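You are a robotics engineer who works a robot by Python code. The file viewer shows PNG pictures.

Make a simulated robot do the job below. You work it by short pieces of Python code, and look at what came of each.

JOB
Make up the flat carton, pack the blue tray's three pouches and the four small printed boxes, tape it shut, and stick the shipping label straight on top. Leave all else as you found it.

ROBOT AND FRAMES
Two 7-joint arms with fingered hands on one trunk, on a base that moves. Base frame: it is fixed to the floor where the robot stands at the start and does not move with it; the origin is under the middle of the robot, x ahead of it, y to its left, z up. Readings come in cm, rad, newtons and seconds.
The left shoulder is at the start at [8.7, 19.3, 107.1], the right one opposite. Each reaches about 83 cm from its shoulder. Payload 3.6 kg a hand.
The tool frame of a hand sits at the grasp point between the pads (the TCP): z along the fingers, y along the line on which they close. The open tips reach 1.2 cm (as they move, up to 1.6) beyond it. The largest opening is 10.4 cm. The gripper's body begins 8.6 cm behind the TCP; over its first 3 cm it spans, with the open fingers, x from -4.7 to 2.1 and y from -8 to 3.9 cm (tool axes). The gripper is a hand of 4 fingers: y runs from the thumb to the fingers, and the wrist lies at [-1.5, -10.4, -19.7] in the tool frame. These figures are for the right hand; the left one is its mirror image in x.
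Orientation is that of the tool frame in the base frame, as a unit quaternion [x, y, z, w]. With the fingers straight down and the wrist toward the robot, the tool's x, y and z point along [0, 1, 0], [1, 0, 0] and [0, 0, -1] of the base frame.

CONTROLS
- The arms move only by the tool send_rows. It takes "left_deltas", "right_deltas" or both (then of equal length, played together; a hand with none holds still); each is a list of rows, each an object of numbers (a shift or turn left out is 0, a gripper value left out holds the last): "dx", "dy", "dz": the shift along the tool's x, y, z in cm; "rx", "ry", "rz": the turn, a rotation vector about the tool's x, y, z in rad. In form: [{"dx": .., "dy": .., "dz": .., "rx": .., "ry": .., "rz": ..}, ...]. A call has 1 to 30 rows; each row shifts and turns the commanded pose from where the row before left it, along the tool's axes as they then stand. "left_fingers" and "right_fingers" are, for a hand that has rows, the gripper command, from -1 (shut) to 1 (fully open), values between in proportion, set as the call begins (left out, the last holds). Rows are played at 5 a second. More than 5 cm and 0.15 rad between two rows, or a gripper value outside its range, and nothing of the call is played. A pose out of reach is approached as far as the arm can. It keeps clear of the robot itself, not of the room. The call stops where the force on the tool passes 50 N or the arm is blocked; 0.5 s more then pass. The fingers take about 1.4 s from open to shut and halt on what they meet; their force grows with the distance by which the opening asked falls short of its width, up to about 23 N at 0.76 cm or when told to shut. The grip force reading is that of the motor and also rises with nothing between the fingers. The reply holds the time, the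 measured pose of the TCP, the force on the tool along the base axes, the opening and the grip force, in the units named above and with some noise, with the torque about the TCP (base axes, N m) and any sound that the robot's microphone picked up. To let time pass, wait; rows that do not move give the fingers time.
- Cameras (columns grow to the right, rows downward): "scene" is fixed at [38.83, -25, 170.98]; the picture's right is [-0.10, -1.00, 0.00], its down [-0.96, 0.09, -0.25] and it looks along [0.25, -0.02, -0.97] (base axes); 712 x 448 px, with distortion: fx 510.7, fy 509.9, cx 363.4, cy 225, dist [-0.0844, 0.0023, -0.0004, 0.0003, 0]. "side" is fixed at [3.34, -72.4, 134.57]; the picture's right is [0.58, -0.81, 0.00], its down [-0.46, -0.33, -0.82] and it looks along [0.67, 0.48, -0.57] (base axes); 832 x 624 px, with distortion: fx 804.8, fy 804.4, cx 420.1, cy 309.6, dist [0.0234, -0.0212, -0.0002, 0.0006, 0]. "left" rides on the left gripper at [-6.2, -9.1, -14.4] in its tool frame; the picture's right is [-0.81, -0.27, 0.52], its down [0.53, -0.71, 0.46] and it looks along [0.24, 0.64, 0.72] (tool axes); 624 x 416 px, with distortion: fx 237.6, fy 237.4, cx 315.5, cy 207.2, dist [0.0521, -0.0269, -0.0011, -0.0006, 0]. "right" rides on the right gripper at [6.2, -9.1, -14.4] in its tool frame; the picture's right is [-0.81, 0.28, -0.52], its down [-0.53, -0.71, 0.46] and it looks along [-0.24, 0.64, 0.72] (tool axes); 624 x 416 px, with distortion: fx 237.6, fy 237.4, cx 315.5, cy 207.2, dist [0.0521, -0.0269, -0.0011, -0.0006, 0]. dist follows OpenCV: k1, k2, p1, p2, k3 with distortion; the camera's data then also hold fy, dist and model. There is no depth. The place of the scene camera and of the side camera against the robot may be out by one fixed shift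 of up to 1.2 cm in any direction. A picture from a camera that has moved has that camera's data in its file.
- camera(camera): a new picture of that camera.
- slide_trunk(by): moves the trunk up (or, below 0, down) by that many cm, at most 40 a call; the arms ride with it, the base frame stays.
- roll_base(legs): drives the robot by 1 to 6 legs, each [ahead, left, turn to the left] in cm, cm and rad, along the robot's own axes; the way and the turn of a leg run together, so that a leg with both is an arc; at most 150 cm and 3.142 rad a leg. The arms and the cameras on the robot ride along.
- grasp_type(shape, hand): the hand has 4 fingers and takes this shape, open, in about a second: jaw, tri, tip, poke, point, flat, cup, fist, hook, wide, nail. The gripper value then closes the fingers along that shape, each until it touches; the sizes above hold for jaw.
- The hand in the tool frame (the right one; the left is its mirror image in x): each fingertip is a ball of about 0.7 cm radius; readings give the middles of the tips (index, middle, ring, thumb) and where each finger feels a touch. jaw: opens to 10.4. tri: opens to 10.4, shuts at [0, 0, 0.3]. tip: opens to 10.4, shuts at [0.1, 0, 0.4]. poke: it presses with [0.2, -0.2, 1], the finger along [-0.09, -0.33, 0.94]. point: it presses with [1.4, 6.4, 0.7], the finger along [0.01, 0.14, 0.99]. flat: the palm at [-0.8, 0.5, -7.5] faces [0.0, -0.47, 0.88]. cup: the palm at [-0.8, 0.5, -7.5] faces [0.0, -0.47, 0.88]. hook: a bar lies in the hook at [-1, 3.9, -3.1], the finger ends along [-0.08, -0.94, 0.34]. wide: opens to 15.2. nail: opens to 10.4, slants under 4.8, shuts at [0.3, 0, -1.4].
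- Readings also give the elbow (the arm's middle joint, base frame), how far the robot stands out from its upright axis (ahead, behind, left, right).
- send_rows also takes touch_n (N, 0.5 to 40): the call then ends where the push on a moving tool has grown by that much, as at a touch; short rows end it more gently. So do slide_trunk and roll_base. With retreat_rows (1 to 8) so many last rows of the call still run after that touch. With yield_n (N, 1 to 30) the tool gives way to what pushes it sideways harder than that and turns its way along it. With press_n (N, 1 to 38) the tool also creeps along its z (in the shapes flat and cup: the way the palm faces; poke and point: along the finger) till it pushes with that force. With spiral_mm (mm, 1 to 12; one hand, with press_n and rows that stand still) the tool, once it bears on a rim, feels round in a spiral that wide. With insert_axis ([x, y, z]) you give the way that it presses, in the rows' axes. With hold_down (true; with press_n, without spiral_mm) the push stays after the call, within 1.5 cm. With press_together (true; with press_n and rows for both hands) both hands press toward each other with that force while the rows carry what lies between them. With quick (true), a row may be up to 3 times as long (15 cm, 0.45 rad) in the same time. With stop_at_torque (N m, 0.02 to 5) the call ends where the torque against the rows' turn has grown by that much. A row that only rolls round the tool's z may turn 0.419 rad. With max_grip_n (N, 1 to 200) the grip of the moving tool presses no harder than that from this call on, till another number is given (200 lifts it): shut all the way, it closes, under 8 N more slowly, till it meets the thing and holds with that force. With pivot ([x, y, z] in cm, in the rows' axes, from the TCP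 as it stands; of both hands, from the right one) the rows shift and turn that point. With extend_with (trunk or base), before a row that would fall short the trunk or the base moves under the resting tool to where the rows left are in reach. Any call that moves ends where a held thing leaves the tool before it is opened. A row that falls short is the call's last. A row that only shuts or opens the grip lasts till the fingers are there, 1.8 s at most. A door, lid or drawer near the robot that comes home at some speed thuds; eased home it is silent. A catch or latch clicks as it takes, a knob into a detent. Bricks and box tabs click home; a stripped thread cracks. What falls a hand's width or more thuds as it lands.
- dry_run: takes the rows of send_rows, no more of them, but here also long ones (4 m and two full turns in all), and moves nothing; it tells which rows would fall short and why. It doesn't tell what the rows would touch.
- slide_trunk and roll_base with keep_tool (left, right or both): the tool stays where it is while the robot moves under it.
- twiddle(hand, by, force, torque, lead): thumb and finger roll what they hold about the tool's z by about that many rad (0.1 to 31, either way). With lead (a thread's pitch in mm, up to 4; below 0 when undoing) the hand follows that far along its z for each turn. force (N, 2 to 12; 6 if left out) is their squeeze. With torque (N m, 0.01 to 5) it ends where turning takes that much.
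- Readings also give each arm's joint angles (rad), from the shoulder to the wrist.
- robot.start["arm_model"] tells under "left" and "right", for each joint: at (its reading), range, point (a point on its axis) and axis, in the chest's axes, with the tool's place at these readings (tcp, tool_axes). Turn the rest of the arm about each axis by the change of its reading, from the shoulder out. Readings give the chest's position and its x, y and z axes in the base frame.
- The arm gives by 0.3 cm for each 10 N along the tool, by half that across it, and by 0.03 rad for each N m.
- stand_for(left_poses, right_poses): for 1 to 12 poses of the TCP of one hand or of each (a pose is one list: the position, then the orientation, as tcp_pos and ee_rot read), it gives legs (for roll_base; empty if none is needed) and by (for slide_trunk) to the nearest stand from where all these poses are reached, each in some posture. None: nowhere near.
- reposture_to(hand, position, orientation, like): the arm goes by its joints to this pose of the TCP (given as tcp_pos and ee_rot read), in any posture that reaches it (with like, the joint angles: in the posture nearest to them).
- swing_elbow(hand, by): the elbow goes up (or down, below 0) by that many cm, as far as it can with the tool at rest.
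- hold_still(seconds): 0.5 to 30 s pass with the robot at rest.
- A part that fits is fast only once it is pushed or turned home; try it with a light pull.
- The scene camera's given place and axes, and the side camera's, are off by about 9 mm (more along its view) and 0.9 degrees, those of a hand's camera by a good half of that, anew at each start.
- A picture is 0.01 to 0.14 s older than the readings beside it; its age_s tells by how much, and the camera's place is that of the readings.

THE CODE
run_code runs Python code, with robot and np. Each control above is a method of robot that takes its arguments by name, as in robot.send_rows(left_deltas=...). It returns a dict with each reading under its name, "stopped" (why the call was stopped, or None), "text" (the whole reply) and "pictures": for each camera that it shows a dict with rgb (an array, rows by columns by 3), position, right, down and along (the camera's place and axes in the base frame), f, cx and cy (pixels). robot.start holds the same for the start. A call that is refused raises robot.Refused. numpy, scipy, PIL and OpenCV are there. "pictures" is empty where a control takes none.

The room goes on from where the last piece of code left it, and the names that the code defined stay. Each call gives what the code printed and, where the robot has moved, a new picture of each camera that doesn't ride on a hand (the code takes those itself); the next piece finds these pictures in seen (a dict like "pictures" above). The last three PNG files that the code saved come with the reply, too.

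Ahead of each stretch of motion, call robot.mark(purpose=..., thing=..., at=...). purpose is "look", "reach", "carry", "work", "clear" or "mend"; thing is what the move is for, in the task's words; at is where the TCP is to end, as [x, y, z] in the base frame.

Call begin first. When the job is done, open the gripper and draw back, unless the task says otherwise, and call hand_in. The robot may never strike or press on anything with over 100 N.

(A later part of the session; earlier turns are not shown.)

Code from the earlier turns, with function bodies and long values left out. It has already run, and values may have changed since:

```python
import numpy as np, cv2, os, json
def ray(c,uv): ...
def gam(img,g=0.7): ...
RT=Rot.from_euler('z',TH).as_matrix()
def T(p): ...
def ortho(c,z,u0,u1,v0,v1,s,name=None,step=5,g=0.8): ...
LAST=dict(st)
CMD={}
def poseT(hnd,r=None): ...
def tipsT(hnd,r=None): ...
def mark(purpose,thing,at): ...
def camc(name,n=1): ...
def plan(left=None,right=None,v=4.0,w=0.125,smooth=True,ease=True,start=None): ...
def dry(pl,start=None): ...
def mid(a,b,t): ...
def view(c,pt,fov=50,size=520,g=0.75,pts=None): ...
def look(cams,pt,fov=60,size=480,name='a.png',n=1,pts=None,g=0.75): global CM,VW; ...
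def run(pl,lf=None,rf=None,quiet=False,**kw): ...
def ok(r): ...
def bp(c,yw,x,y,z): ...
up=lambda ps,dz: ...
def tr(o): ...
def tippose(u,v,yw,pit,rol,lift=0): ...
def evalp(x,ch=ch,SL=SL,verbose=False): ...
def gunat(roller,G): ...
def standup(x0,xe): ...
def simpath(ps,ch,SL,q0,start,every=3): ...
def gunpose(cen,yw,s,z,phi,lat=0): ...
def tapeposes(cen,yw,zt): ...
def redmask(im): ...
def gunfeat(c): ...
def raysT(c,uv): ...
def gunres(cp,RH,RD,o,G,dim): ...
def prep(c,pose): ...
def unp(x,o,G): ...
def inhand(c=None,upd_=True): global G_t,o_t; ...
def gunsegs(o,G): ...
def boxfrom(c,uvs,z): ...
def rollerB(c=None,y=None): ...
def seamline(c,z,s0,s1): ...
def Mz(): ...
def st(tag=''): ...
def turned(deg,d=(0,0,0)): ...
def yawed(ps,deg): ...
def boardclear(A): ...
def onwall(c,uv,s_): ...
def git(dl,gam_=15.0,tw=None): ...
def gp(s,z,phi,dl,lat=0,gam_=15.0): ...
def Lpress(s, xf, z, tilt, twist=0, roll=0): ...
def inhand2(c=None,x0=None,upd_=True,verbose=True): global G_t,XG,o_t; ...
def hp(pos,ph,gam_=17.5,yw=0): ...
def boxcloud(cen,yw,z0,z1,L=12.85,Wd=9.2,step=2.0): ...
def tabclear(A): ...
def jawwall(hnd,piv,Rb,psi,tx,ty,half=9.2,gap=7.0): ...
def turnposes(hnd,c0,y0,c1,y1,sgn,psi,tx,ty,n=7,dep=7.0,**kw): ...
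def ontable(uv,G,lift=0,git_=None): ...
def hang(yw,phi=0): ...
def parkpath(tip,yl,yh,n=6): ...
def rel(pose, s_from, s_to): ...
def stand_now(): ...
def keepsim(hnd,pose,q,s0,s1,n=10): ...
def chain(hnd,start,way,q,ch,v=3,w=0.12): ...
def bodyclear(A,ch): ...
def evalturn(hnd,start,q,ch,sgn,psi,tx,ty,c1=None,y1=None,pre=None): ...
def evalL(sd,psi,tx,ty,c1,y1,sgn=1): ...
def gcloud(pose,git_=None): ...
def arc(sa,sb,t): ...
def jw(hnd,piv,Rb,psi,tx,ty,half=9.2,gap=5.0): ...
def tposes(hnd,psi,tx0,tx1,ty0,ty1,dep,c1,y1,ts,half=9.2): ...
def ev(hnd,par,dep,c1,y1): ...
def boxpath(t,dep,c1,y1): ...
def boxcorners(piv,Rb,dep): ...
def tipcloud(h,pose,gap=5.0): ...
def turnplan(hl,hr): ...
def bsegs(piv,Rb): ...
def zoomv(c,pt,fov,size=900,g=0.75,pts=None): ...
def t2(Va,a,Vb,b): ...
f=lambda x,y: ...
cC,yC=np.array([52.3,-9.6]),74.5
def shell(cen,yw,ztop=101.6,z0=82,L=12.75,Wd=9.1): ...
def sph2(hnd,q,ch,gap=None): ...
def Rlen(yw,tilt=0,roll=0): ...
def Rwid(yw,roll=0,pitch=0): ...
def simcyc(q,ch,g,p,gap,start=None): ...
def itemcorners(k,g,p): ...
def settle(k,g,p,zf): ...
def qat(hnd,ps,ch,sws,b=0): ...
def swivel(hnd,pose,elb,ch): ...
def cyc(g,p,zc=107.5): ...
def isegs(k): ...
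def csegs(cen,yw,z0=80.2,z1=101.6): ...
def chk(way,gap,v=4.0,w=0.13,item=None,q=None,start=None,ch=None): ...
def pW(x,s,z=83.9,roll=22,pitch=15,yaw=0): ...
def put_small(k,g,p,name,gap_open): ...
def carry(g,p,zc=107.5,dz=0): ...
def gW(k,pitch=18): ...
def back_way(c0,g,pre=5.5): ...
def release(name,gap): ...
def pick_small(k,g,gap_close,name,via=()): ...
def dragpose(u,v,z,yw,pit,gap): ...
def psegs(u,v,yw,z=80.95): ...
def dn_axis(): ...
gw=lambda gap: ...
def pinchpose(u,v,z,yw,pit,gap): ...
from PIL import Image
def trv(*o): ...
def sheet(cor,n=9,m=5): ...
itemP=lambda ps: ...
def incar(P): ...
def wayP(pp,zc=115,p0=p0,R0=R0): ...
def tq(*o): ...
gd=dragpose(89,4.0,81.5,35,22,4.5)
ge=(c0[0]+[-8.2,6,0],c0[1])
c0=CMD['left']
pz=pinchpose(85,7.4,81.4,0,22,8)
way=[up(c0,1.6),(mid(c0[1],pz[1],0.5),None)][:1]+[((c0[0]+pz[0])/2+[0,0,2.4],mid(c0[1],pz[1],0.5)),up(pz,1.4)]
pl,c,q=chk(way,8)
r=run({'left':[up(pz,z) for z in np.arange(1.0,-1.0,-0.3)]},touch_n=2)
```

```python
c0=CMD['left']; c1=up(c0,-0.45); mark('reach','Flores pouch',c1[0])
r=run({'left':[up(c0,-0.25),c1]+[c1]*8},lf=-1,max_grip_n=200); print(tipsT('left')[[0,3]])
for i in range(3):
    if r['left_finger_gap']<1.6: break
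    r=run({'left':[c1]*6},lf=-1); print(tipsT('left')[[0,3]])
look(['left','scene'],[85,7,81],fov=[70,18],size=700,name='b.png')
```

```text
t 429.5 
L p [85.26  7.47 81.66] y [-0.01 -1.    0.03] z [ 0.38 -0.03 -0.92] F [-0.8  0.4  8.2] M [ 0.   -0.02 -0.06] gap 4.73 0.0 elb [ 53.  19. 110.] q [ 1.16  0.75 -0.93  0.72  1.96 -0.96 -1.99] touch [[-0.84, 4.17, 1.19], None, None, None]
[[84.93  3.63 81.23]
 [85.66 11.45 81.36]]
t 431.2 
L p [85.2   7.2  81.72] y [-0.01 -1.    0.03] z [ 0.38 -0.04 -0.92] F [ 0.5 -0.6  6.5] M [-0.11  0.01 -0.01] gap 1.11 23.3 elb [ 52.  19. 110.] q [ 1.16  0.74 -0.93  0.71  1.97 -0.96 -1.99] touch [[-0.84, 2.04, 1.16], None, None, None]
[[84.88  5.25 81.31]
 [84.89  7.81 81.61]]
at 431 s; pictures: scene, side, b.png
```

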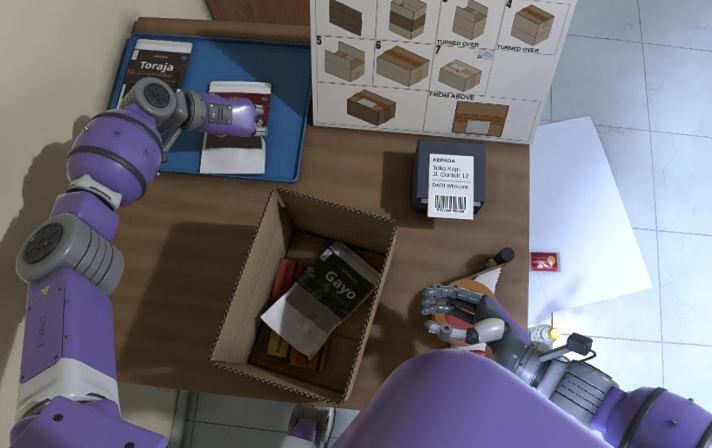

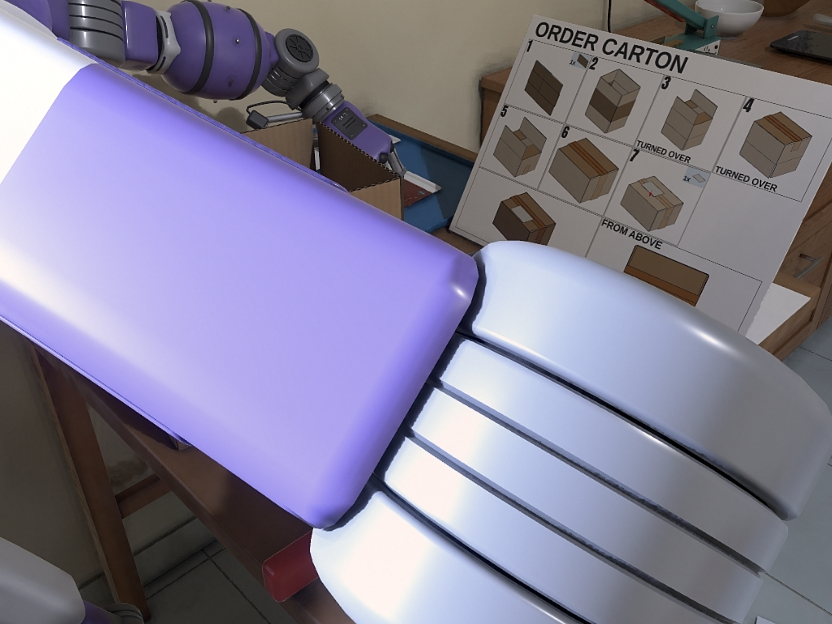

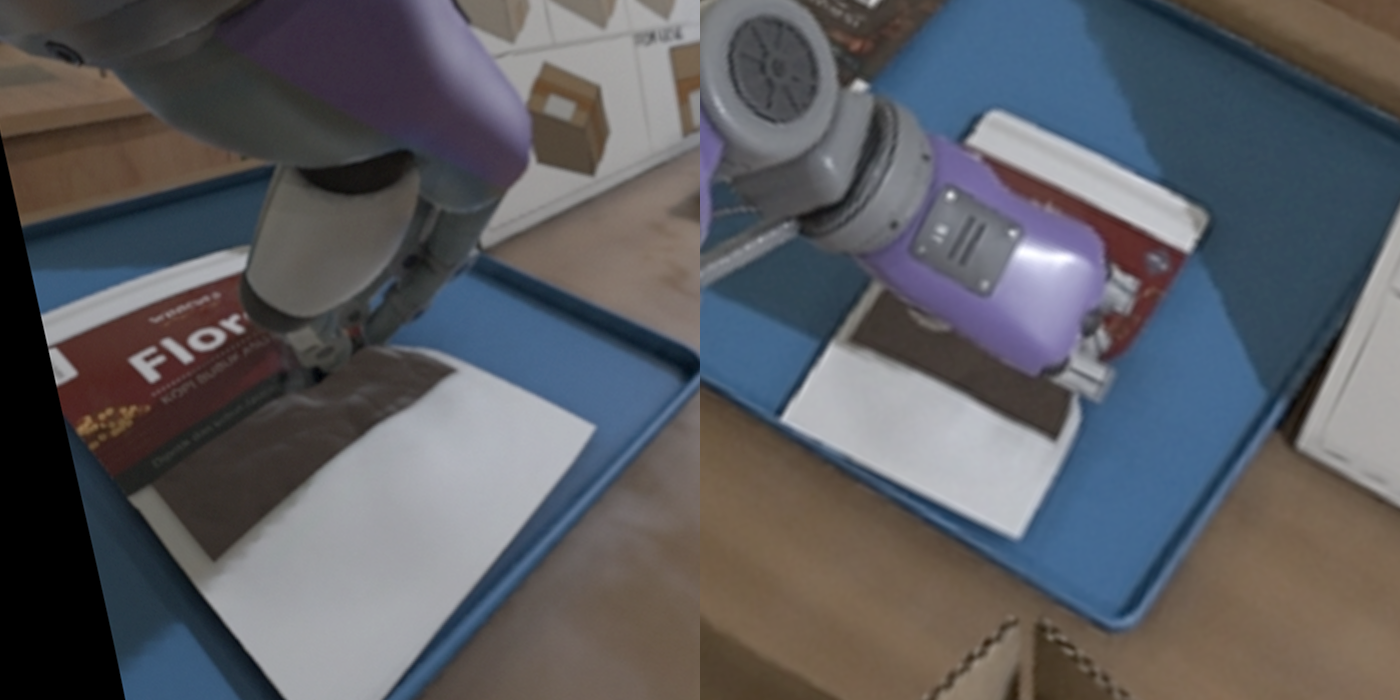

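```python
c0=CMD['left']; c1=(c0[0]+[-2,-1,12],c0[1]); mark('carry','Flores pouch',pW(-1.5,1.3,87.3,17,3,12)[0])
pl=plan(left=[up(c0,2),c1],v=1.6); r=run(pl); print(tipsT('left'))
look(['scene','side','left'],poseT('left')[0]+[0,2,-4],fov=[24,22,90],size=640,name='a.png')
```

```text
t 432.8 stopped: stopped in row 5 (left hand): the held thing left the tool; the commanded pose is now the measured one
L p [84.82  7.29 86.01] y [-0.01 -1.    0.03] z [ 0.38 -0.03 -0.93] F [-0.2 -0.1 -0.4] M [ 0.   -0.02  0.02] gap 0.21 0.1 elb [ 51.  22. 112.] q [ 1.15  0.86 -0.92  0.95  1.9  -0.96 -1.8 ] touch 
[[84.37  5.88 85.5 ]
 [85.95  7.07 86.11]
 [87.44  7.   87.07]
 [84.8   8.01 85.66]]
at 433 s; pictures: scene, side, a.png
```

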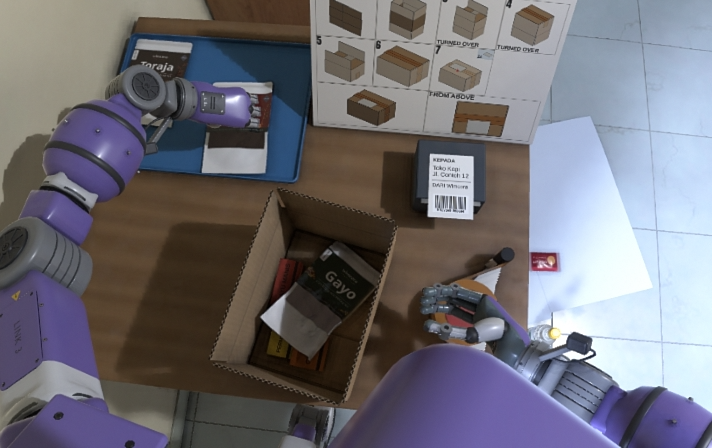

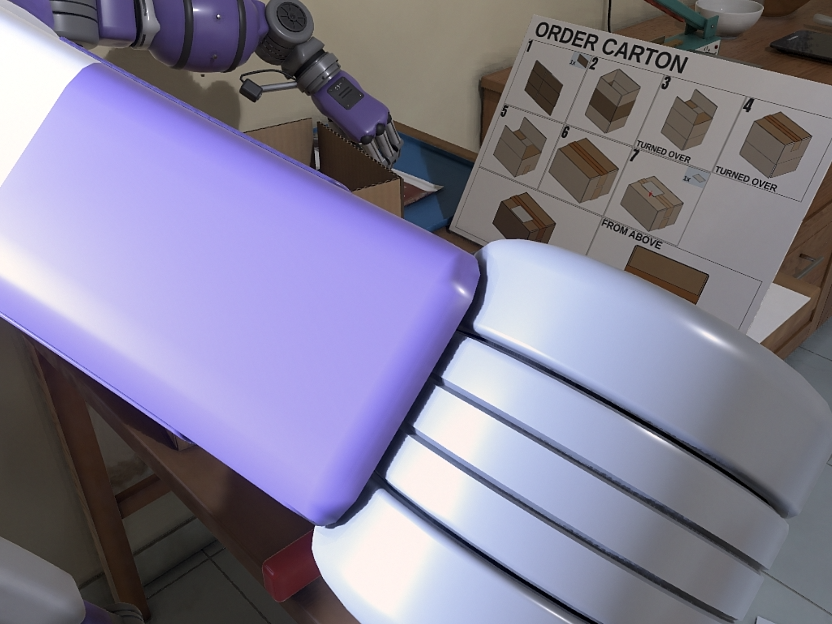

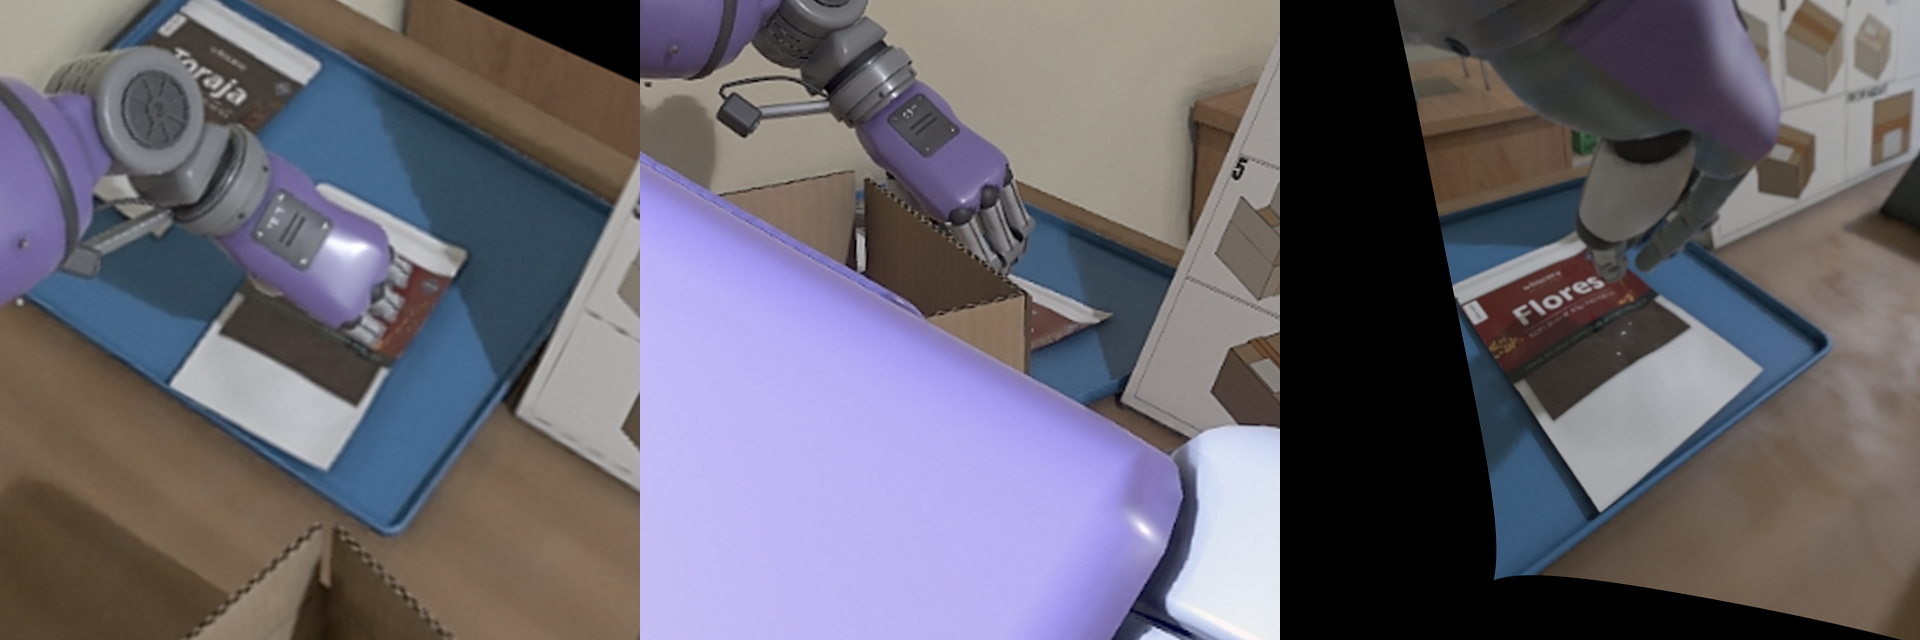

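```python
cl=camc('left',3); sc=camc('scene',3); sd=camc('side',2)
look([cl,sd,sc],[86,8,81],fov=[60,10,14],size=660,name='a.png')
a=ortho(sc,80.8,72,100,-4,22,28); b=ortho(cl,80.8,72,100,-4,22,28); Image.fromarray(np.hstack([a,b])).save('b.png')
```

```text
at 433 s; pictures: a.png, b.png
```

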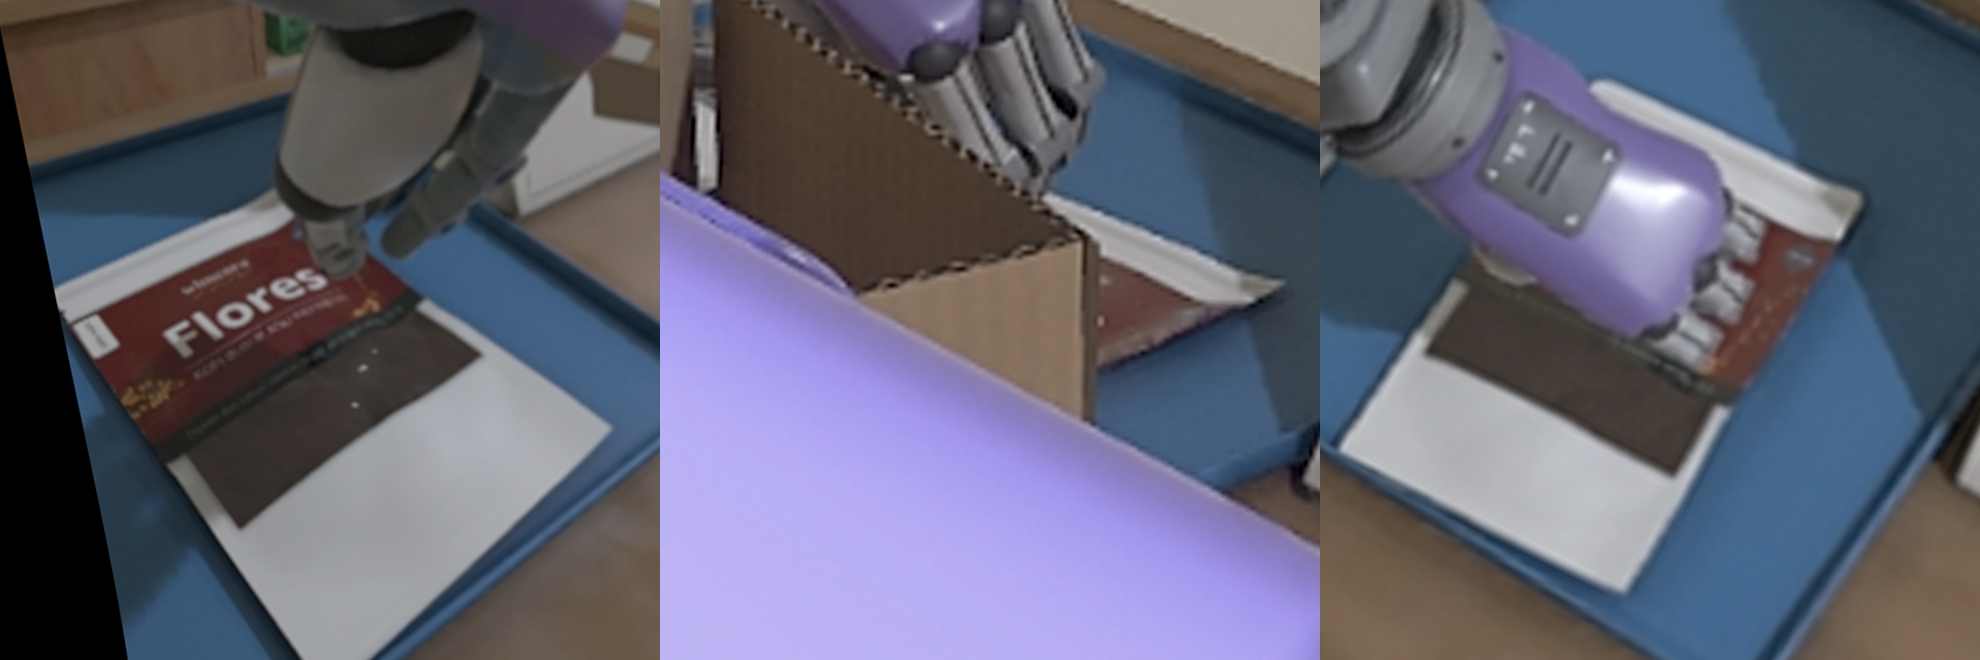

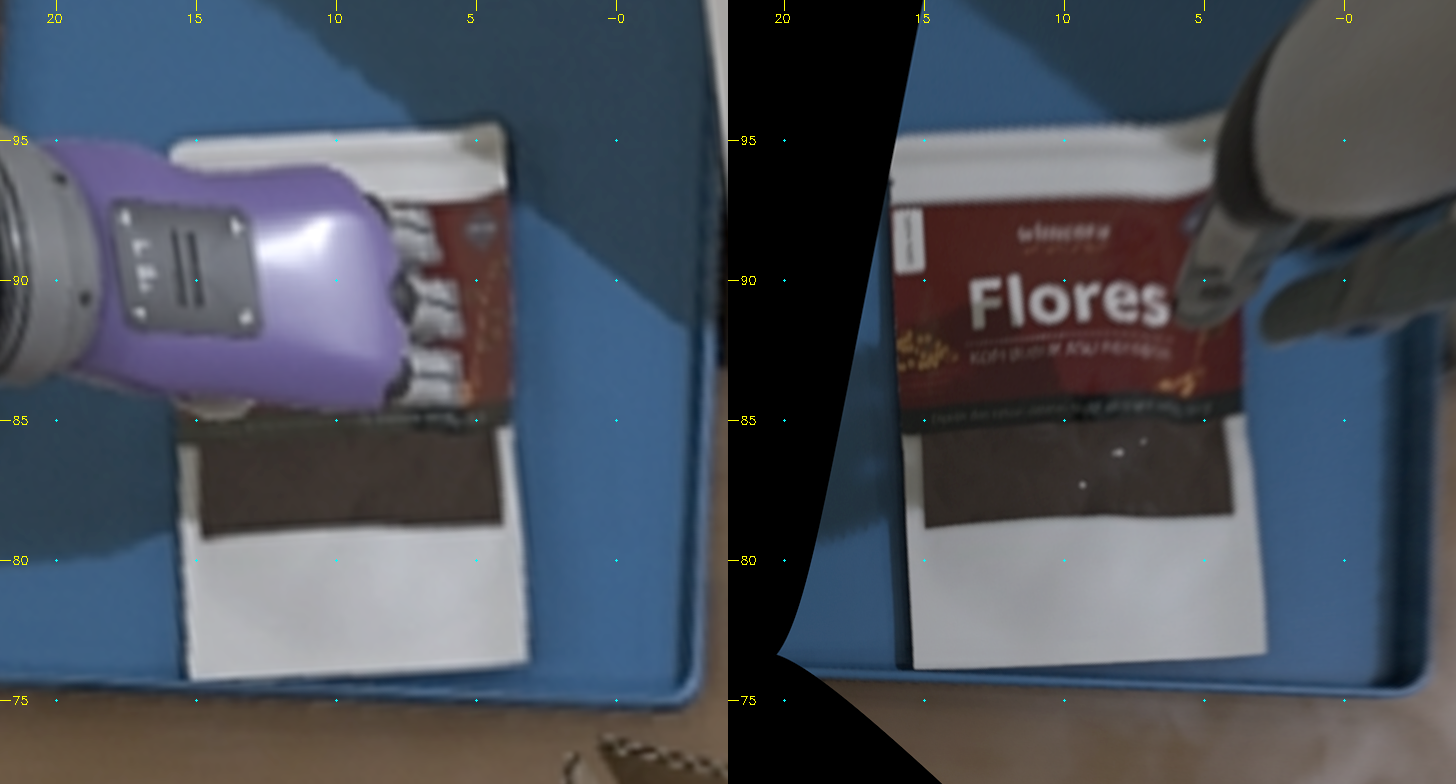

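```python
c0=CMD['left']; pz=pinchpose(85,9.65,80.5,1,22,12.4)
pl=plan(left=[up(pz,3.5),up(pz,1.6)],v=1.2); r=dry({'left':pl['left']+[up(pz,-0.6)]}); assert 'every row is in reach' in r['text']
mark('mend','Flores pouch',pz[0]); ok(run(pl,lf=gw(12.4),quiet=True)); print(LAST['left_finger_gap'],tipsT('left'))
r=run({'left':[up(pz,z) for z in np.arange(1.3,-0.8,-0.3)]},touch_n=2); print(tipsT('left'))
look(['left','scene'],[85,9,81],fov=[75,18],size=700,name='b.png')
```

```text
every row is in reach
12.04 [[84.53  3.08 82.39]
 [86.03  2.88 82.99]
 [87.37  2.92 83.87]
 [84.85 16.75 82.34]]
t 436.4 stopped: stopped in row 7 (left hand): the force on the tool changed by as much as was asked; the commanded pose now li
L p [85.1   9.67 80.91] y [ 0.01 -1.    0.02] z [ 0.38 -0.01 -0.93] F [0.5 0.1 0. ] M [ 0.04  0.01 -0.04] gap 12.7 0.1 elb [ 52.  18. 110.] q [ 1.14  0.73 -0.86  0.64  1.93 -1.   -2.04] touch [None, None, None, [-0.27, -6.98, 0.33]]
[[84.25  2.45 81.33]
 [86.07  2.78 81.58]
 [87.42  2.83 82.45]
 [84.94 16.65 81.19]]
at 436 s; pictures: scene, side, b.png
```

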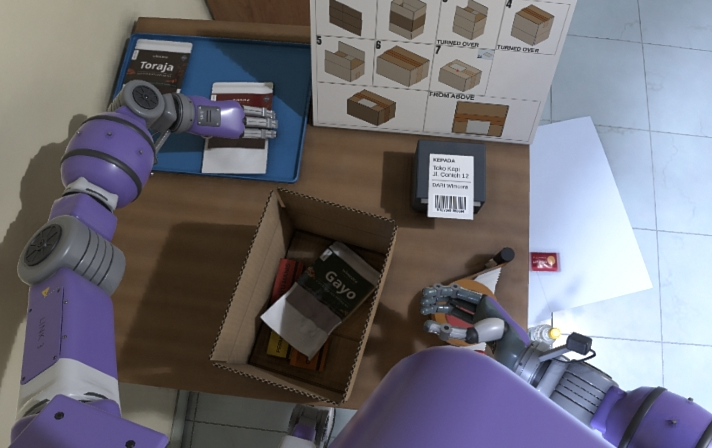

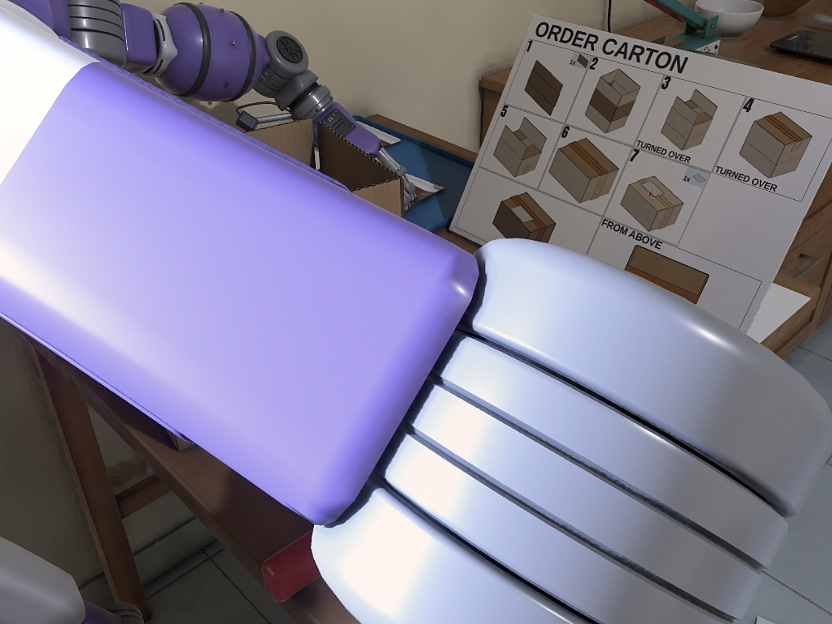

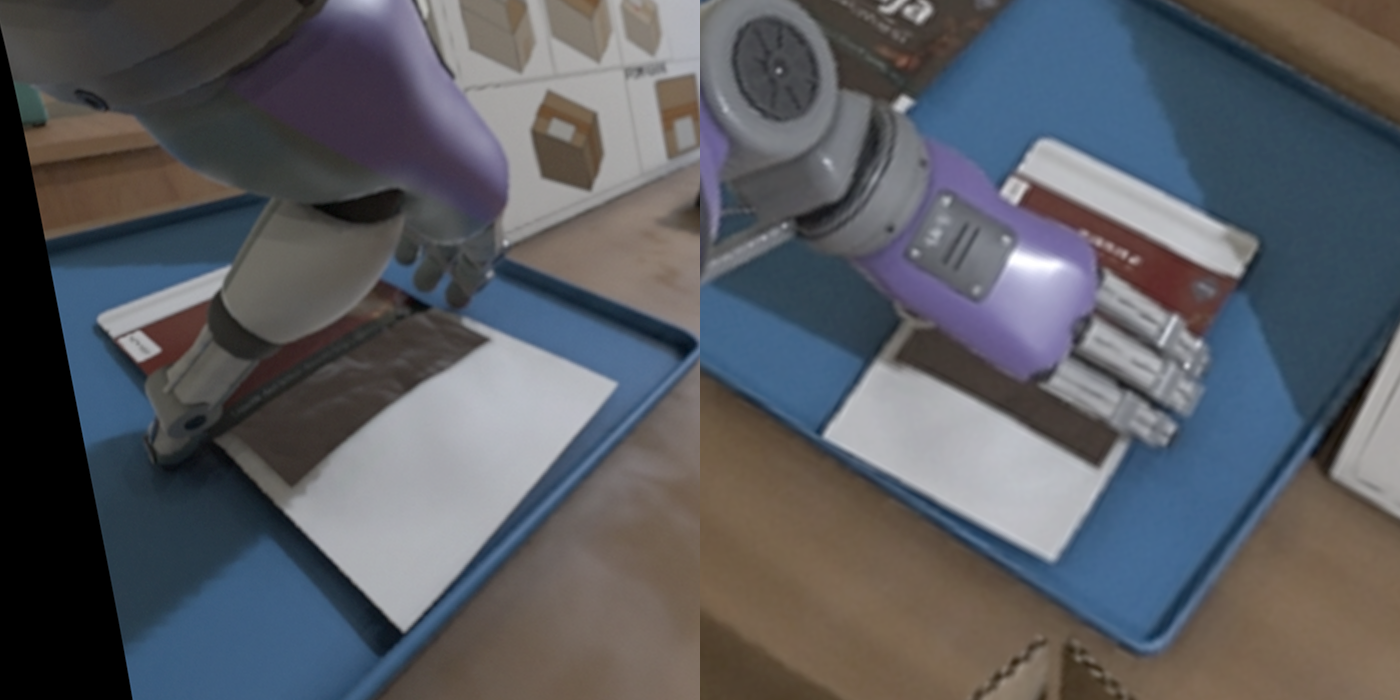

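```python
c0=CMD['left']; c1=up(c0,0.45)
r=run({'left':[up(c0,0.15),up(c0,0.35)]+[c1]*6},lf=gw(4),max_grip_n=200); print(tipsT('left'))
look(['left','side','scene'],[85,9,82],fov=[75,14,18],size=640,name='b.png')
```

```text
off left [ 0.07 -0.03  0.51] 0.013
t 438.5 
L p [85.17  9.64 81.87] y [ 0.01 -1.    0.03] z [ 0.38 -0.02 -0.92] F [-0.5  0.1  6.6] M [-0.24  0.03 -0.04] gap 3.67 11.9 elb [ 52.  19. 111.] q [ 1.14  0.76 -0.86  0.68  1.94 -1.   -2.02] touch [[-0.78, 3.6, 1.27], None, None, None]
[[84.99  6.29 81.22]
 [86.25  7.32 82.16]
 [87.72  5.89 82.99]
 [85.3  11.32 81.49]]
at 439 s; pictures: scene, side, b.png
```

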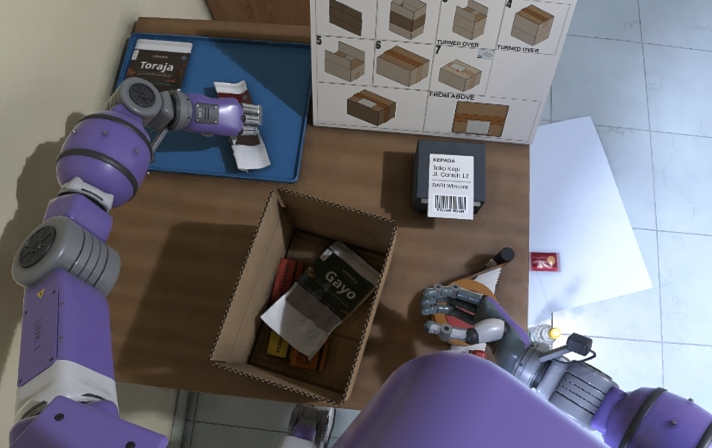

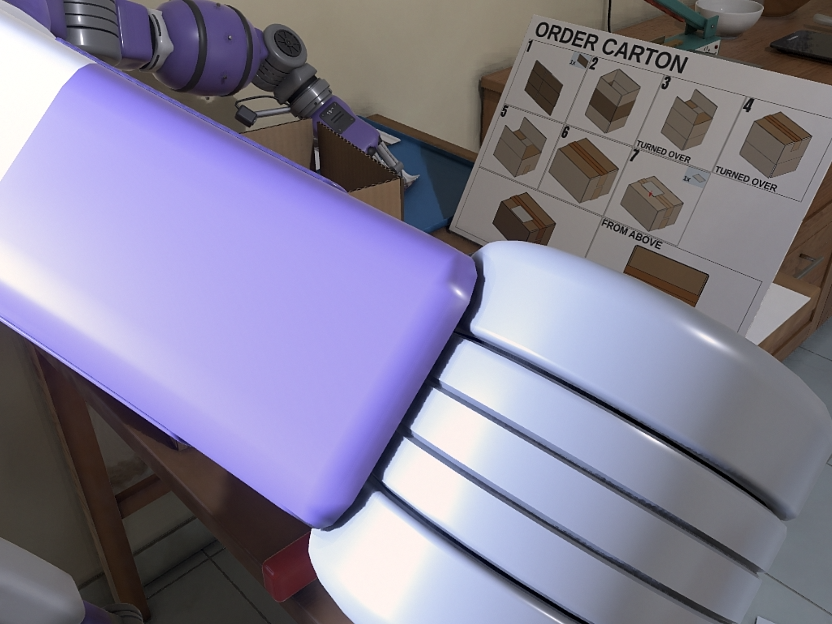

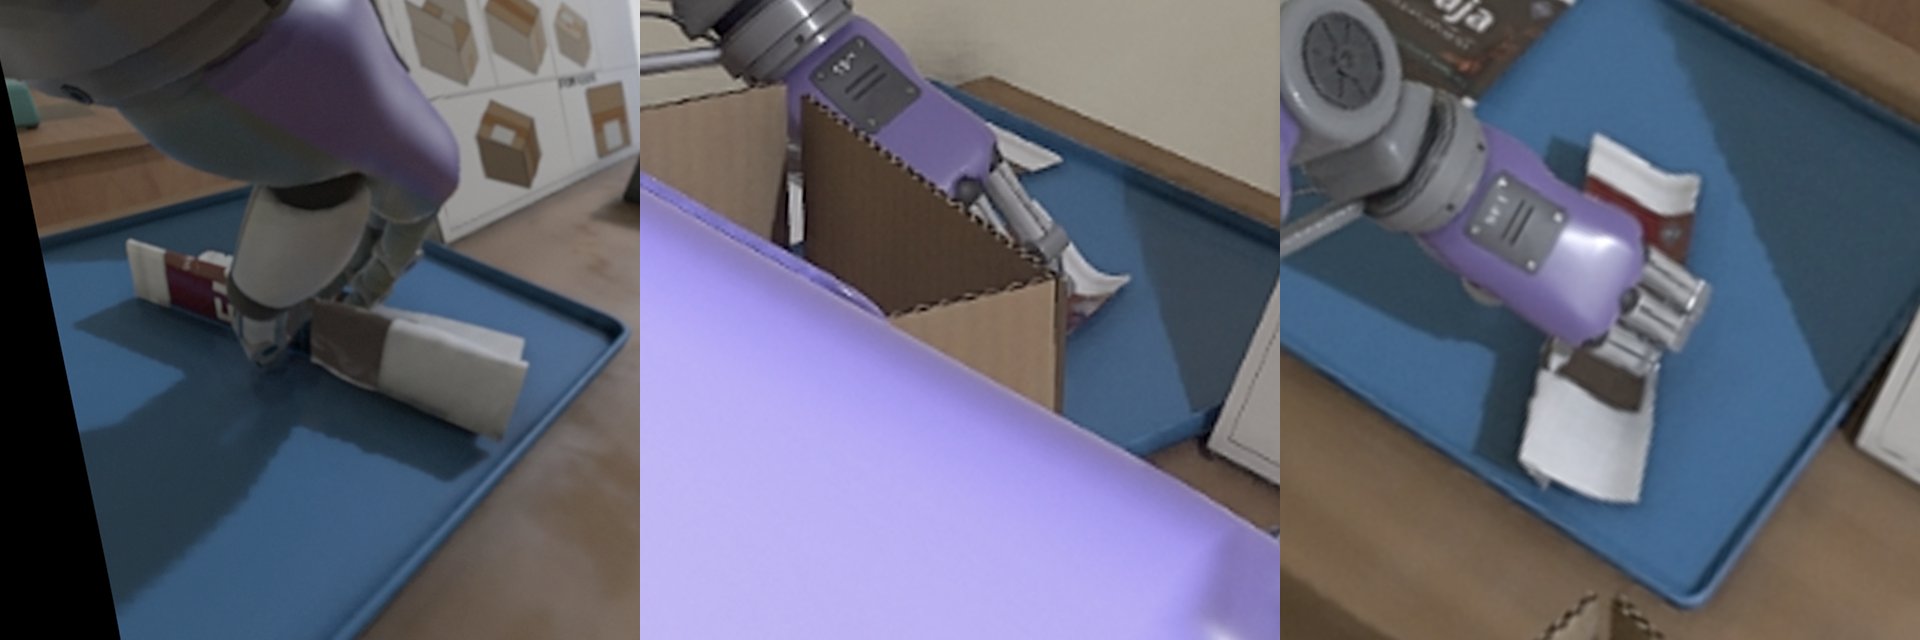

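```python
c0=CMD['left']; r=run({'left':[up(c0,0.1)]*5},lf=-1); print(tipsT('left'))
c0=CMD['left']; c1=(c0[0]+[-1,-1,8],c0[1]); mark('carry','Flores pouch',pW(-1.5,1.3,87.3,17,3,12)[0])
pl=plan(left=[up(c0,2),c1],v=1.8); r=run(pl); print(tipsT('left'))
look(['scene','side','left'],poseT('left')[0]+[0,1,-2],fov=[24,22,90],size=640,name='a.png')
```

```text
t 442.9 
L p [85.14  9.81 81.83] y [ 0.01 -1.    0.02] z [ 0.38 -0.02 -0.93] F [-0.1  0.1  5. ] M [-0.07  0.05  0.  ] gap 0.48 22.8 elb [ 52.  19. 110.] q [ 1.14  0.75 -0.86  0.68  1.93 -1.   -2.02] touch [[-1.02, 1.02, 1.13], None, None, None]
[[84.71  8.85 81.38]
 [86.51  9.87 81.98]
 [87.54  9.99 82.85]
 [84.48 10.35 81.49]]
t 444.6 
L p [84.21  8.86 89.4 ] y [ 0.01 -1.    0.02] z [ 0.38 -0.01 -0.93] F [-0.1 -0.3  0.4] M [0.02 0.03 0.  ] gap 0.37 10.4 elb [ 50.  24. 113.] q [ 1.13  0.95 -0.86  1.09  1.85 -0.99 -1.69] touch 
[[83.77  7.66 88.79]
 [85.33  9.25 89.47]
 [86.61  9.03 90.42]
 [83.6   9.2  89.16]]
at 445 s; pictures: scene, side, a.png
```

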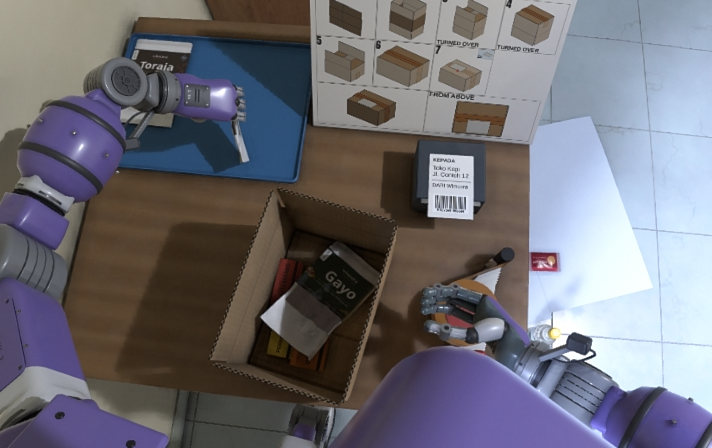

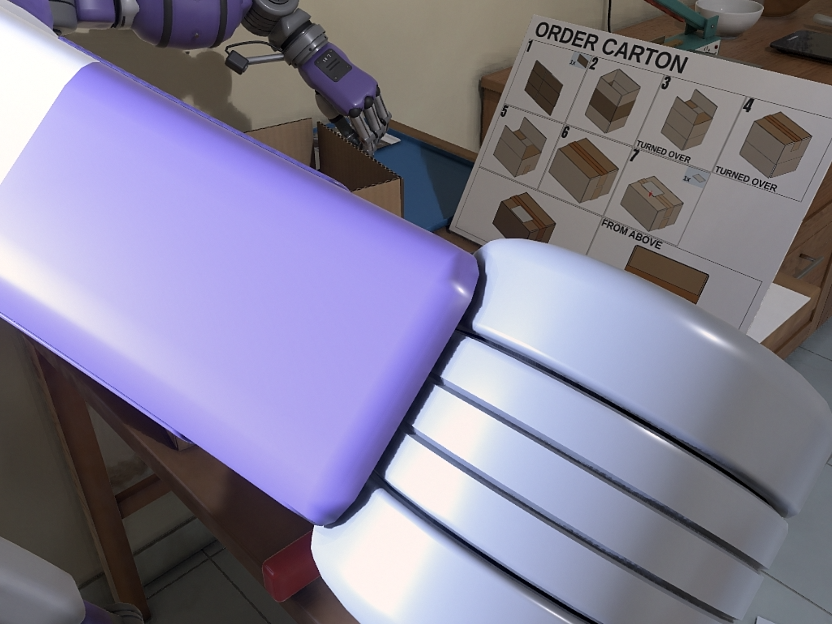

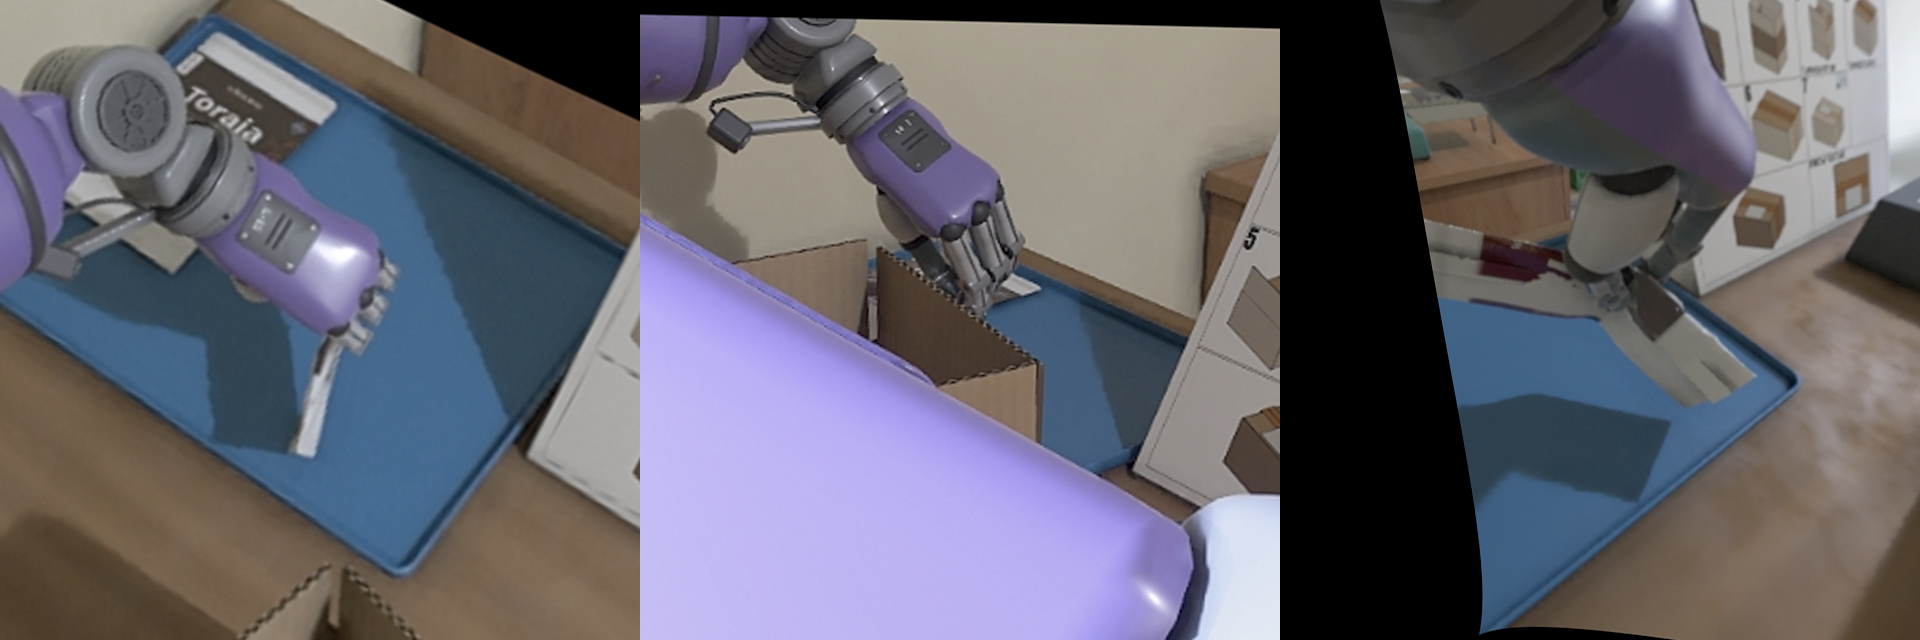

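```python
cl=camc('left',2); cr=camc('right',2); sd=camc('side',2)
Image.fromarray(cv2.resize(gam(cl['rgb'],0.75),None,fx=2.2,fy=2.2,interpolation=cv2.INTER_CUBIC)).save('b.png')
print('near',trv((0,(314,456)),(2,(475,378))),trv((0,(292,449)),(2,(412,405))))
v2=view(sd,[86,14,88],12,700); v3=view(cr,[86,14,88],30,700); Image.fromarray(np.hstack([v2['rgb'],v3['rgb']])).save('c.png')
```

```text
near (array([76.4,  5. , 86.4]), array([0.11, 0.11])) (array([77.7,  7.3, 83.2]), array([0.35, 0.35]))
at 447 s; pictures: b.png, c.png
```

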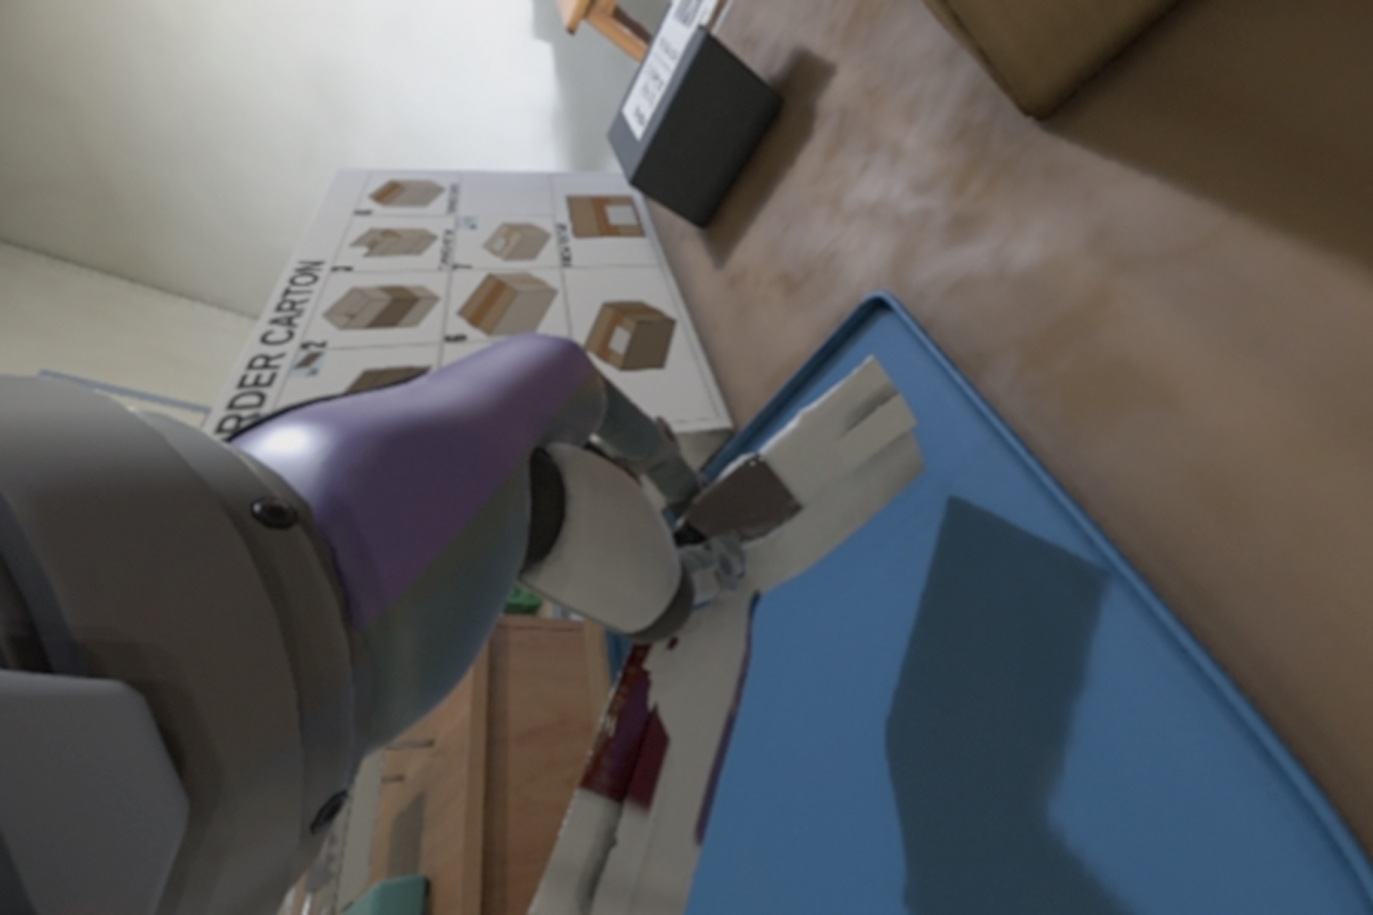

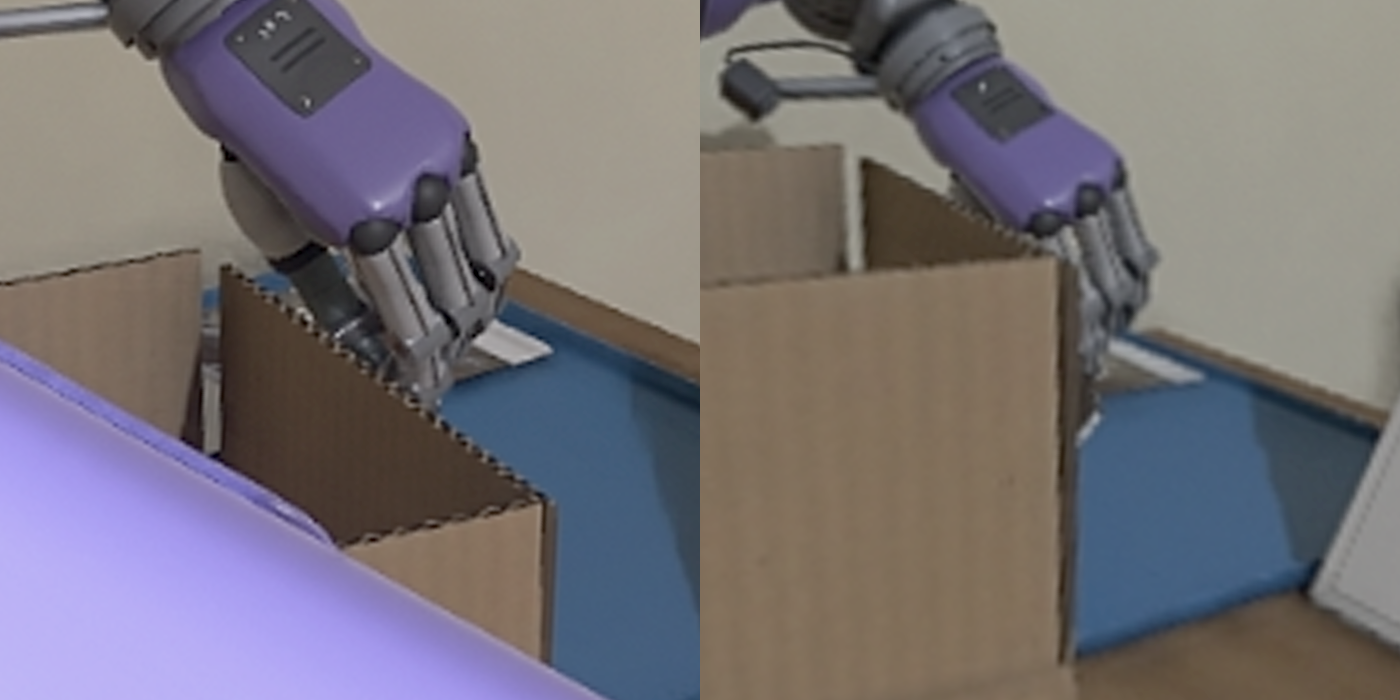

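```python
p0,R0=poseT('left'); pc=T(cl['position'])
for uv,L in (((583,787),6.5),((530,912),9.5),((697,842),8),((690,912),9.5)):
    d=RT.T@ray(cl,np.array(uv)/2.2); t0=(p0-pc)@d; h=np.linalg.norm(pc+t0*d-p0)
    print(uv,'closest',round(h,1),[(pc+(t0+s*np.sqrt(max(L*L-h*h,0)))*d).round(1) for s in(-1,1)])
sc=camc('scene',2); ortho(sc,80.5,72,100,-4,36,24,'a.png')
```

```text
(583, 787) closest 7.4 [array([87.5, 14.4, 93. ]), array([87.5, 14.4, 93. ])]
(530, 912) closest 9.9 [array([87.2, 16.7, 94.7]), array([87.2, 16.7, 94.7])]
(697, 842) closest 7.8 [array([84.7, 16.5, 91.8]), array([87.7, 16. , 89.5])]
(690, 912) closest 9.1 [array([83.8, 17.6, 93. ]), array([88.3, 17.4, 89.8])]
at 448 s; pictures: a.png
```

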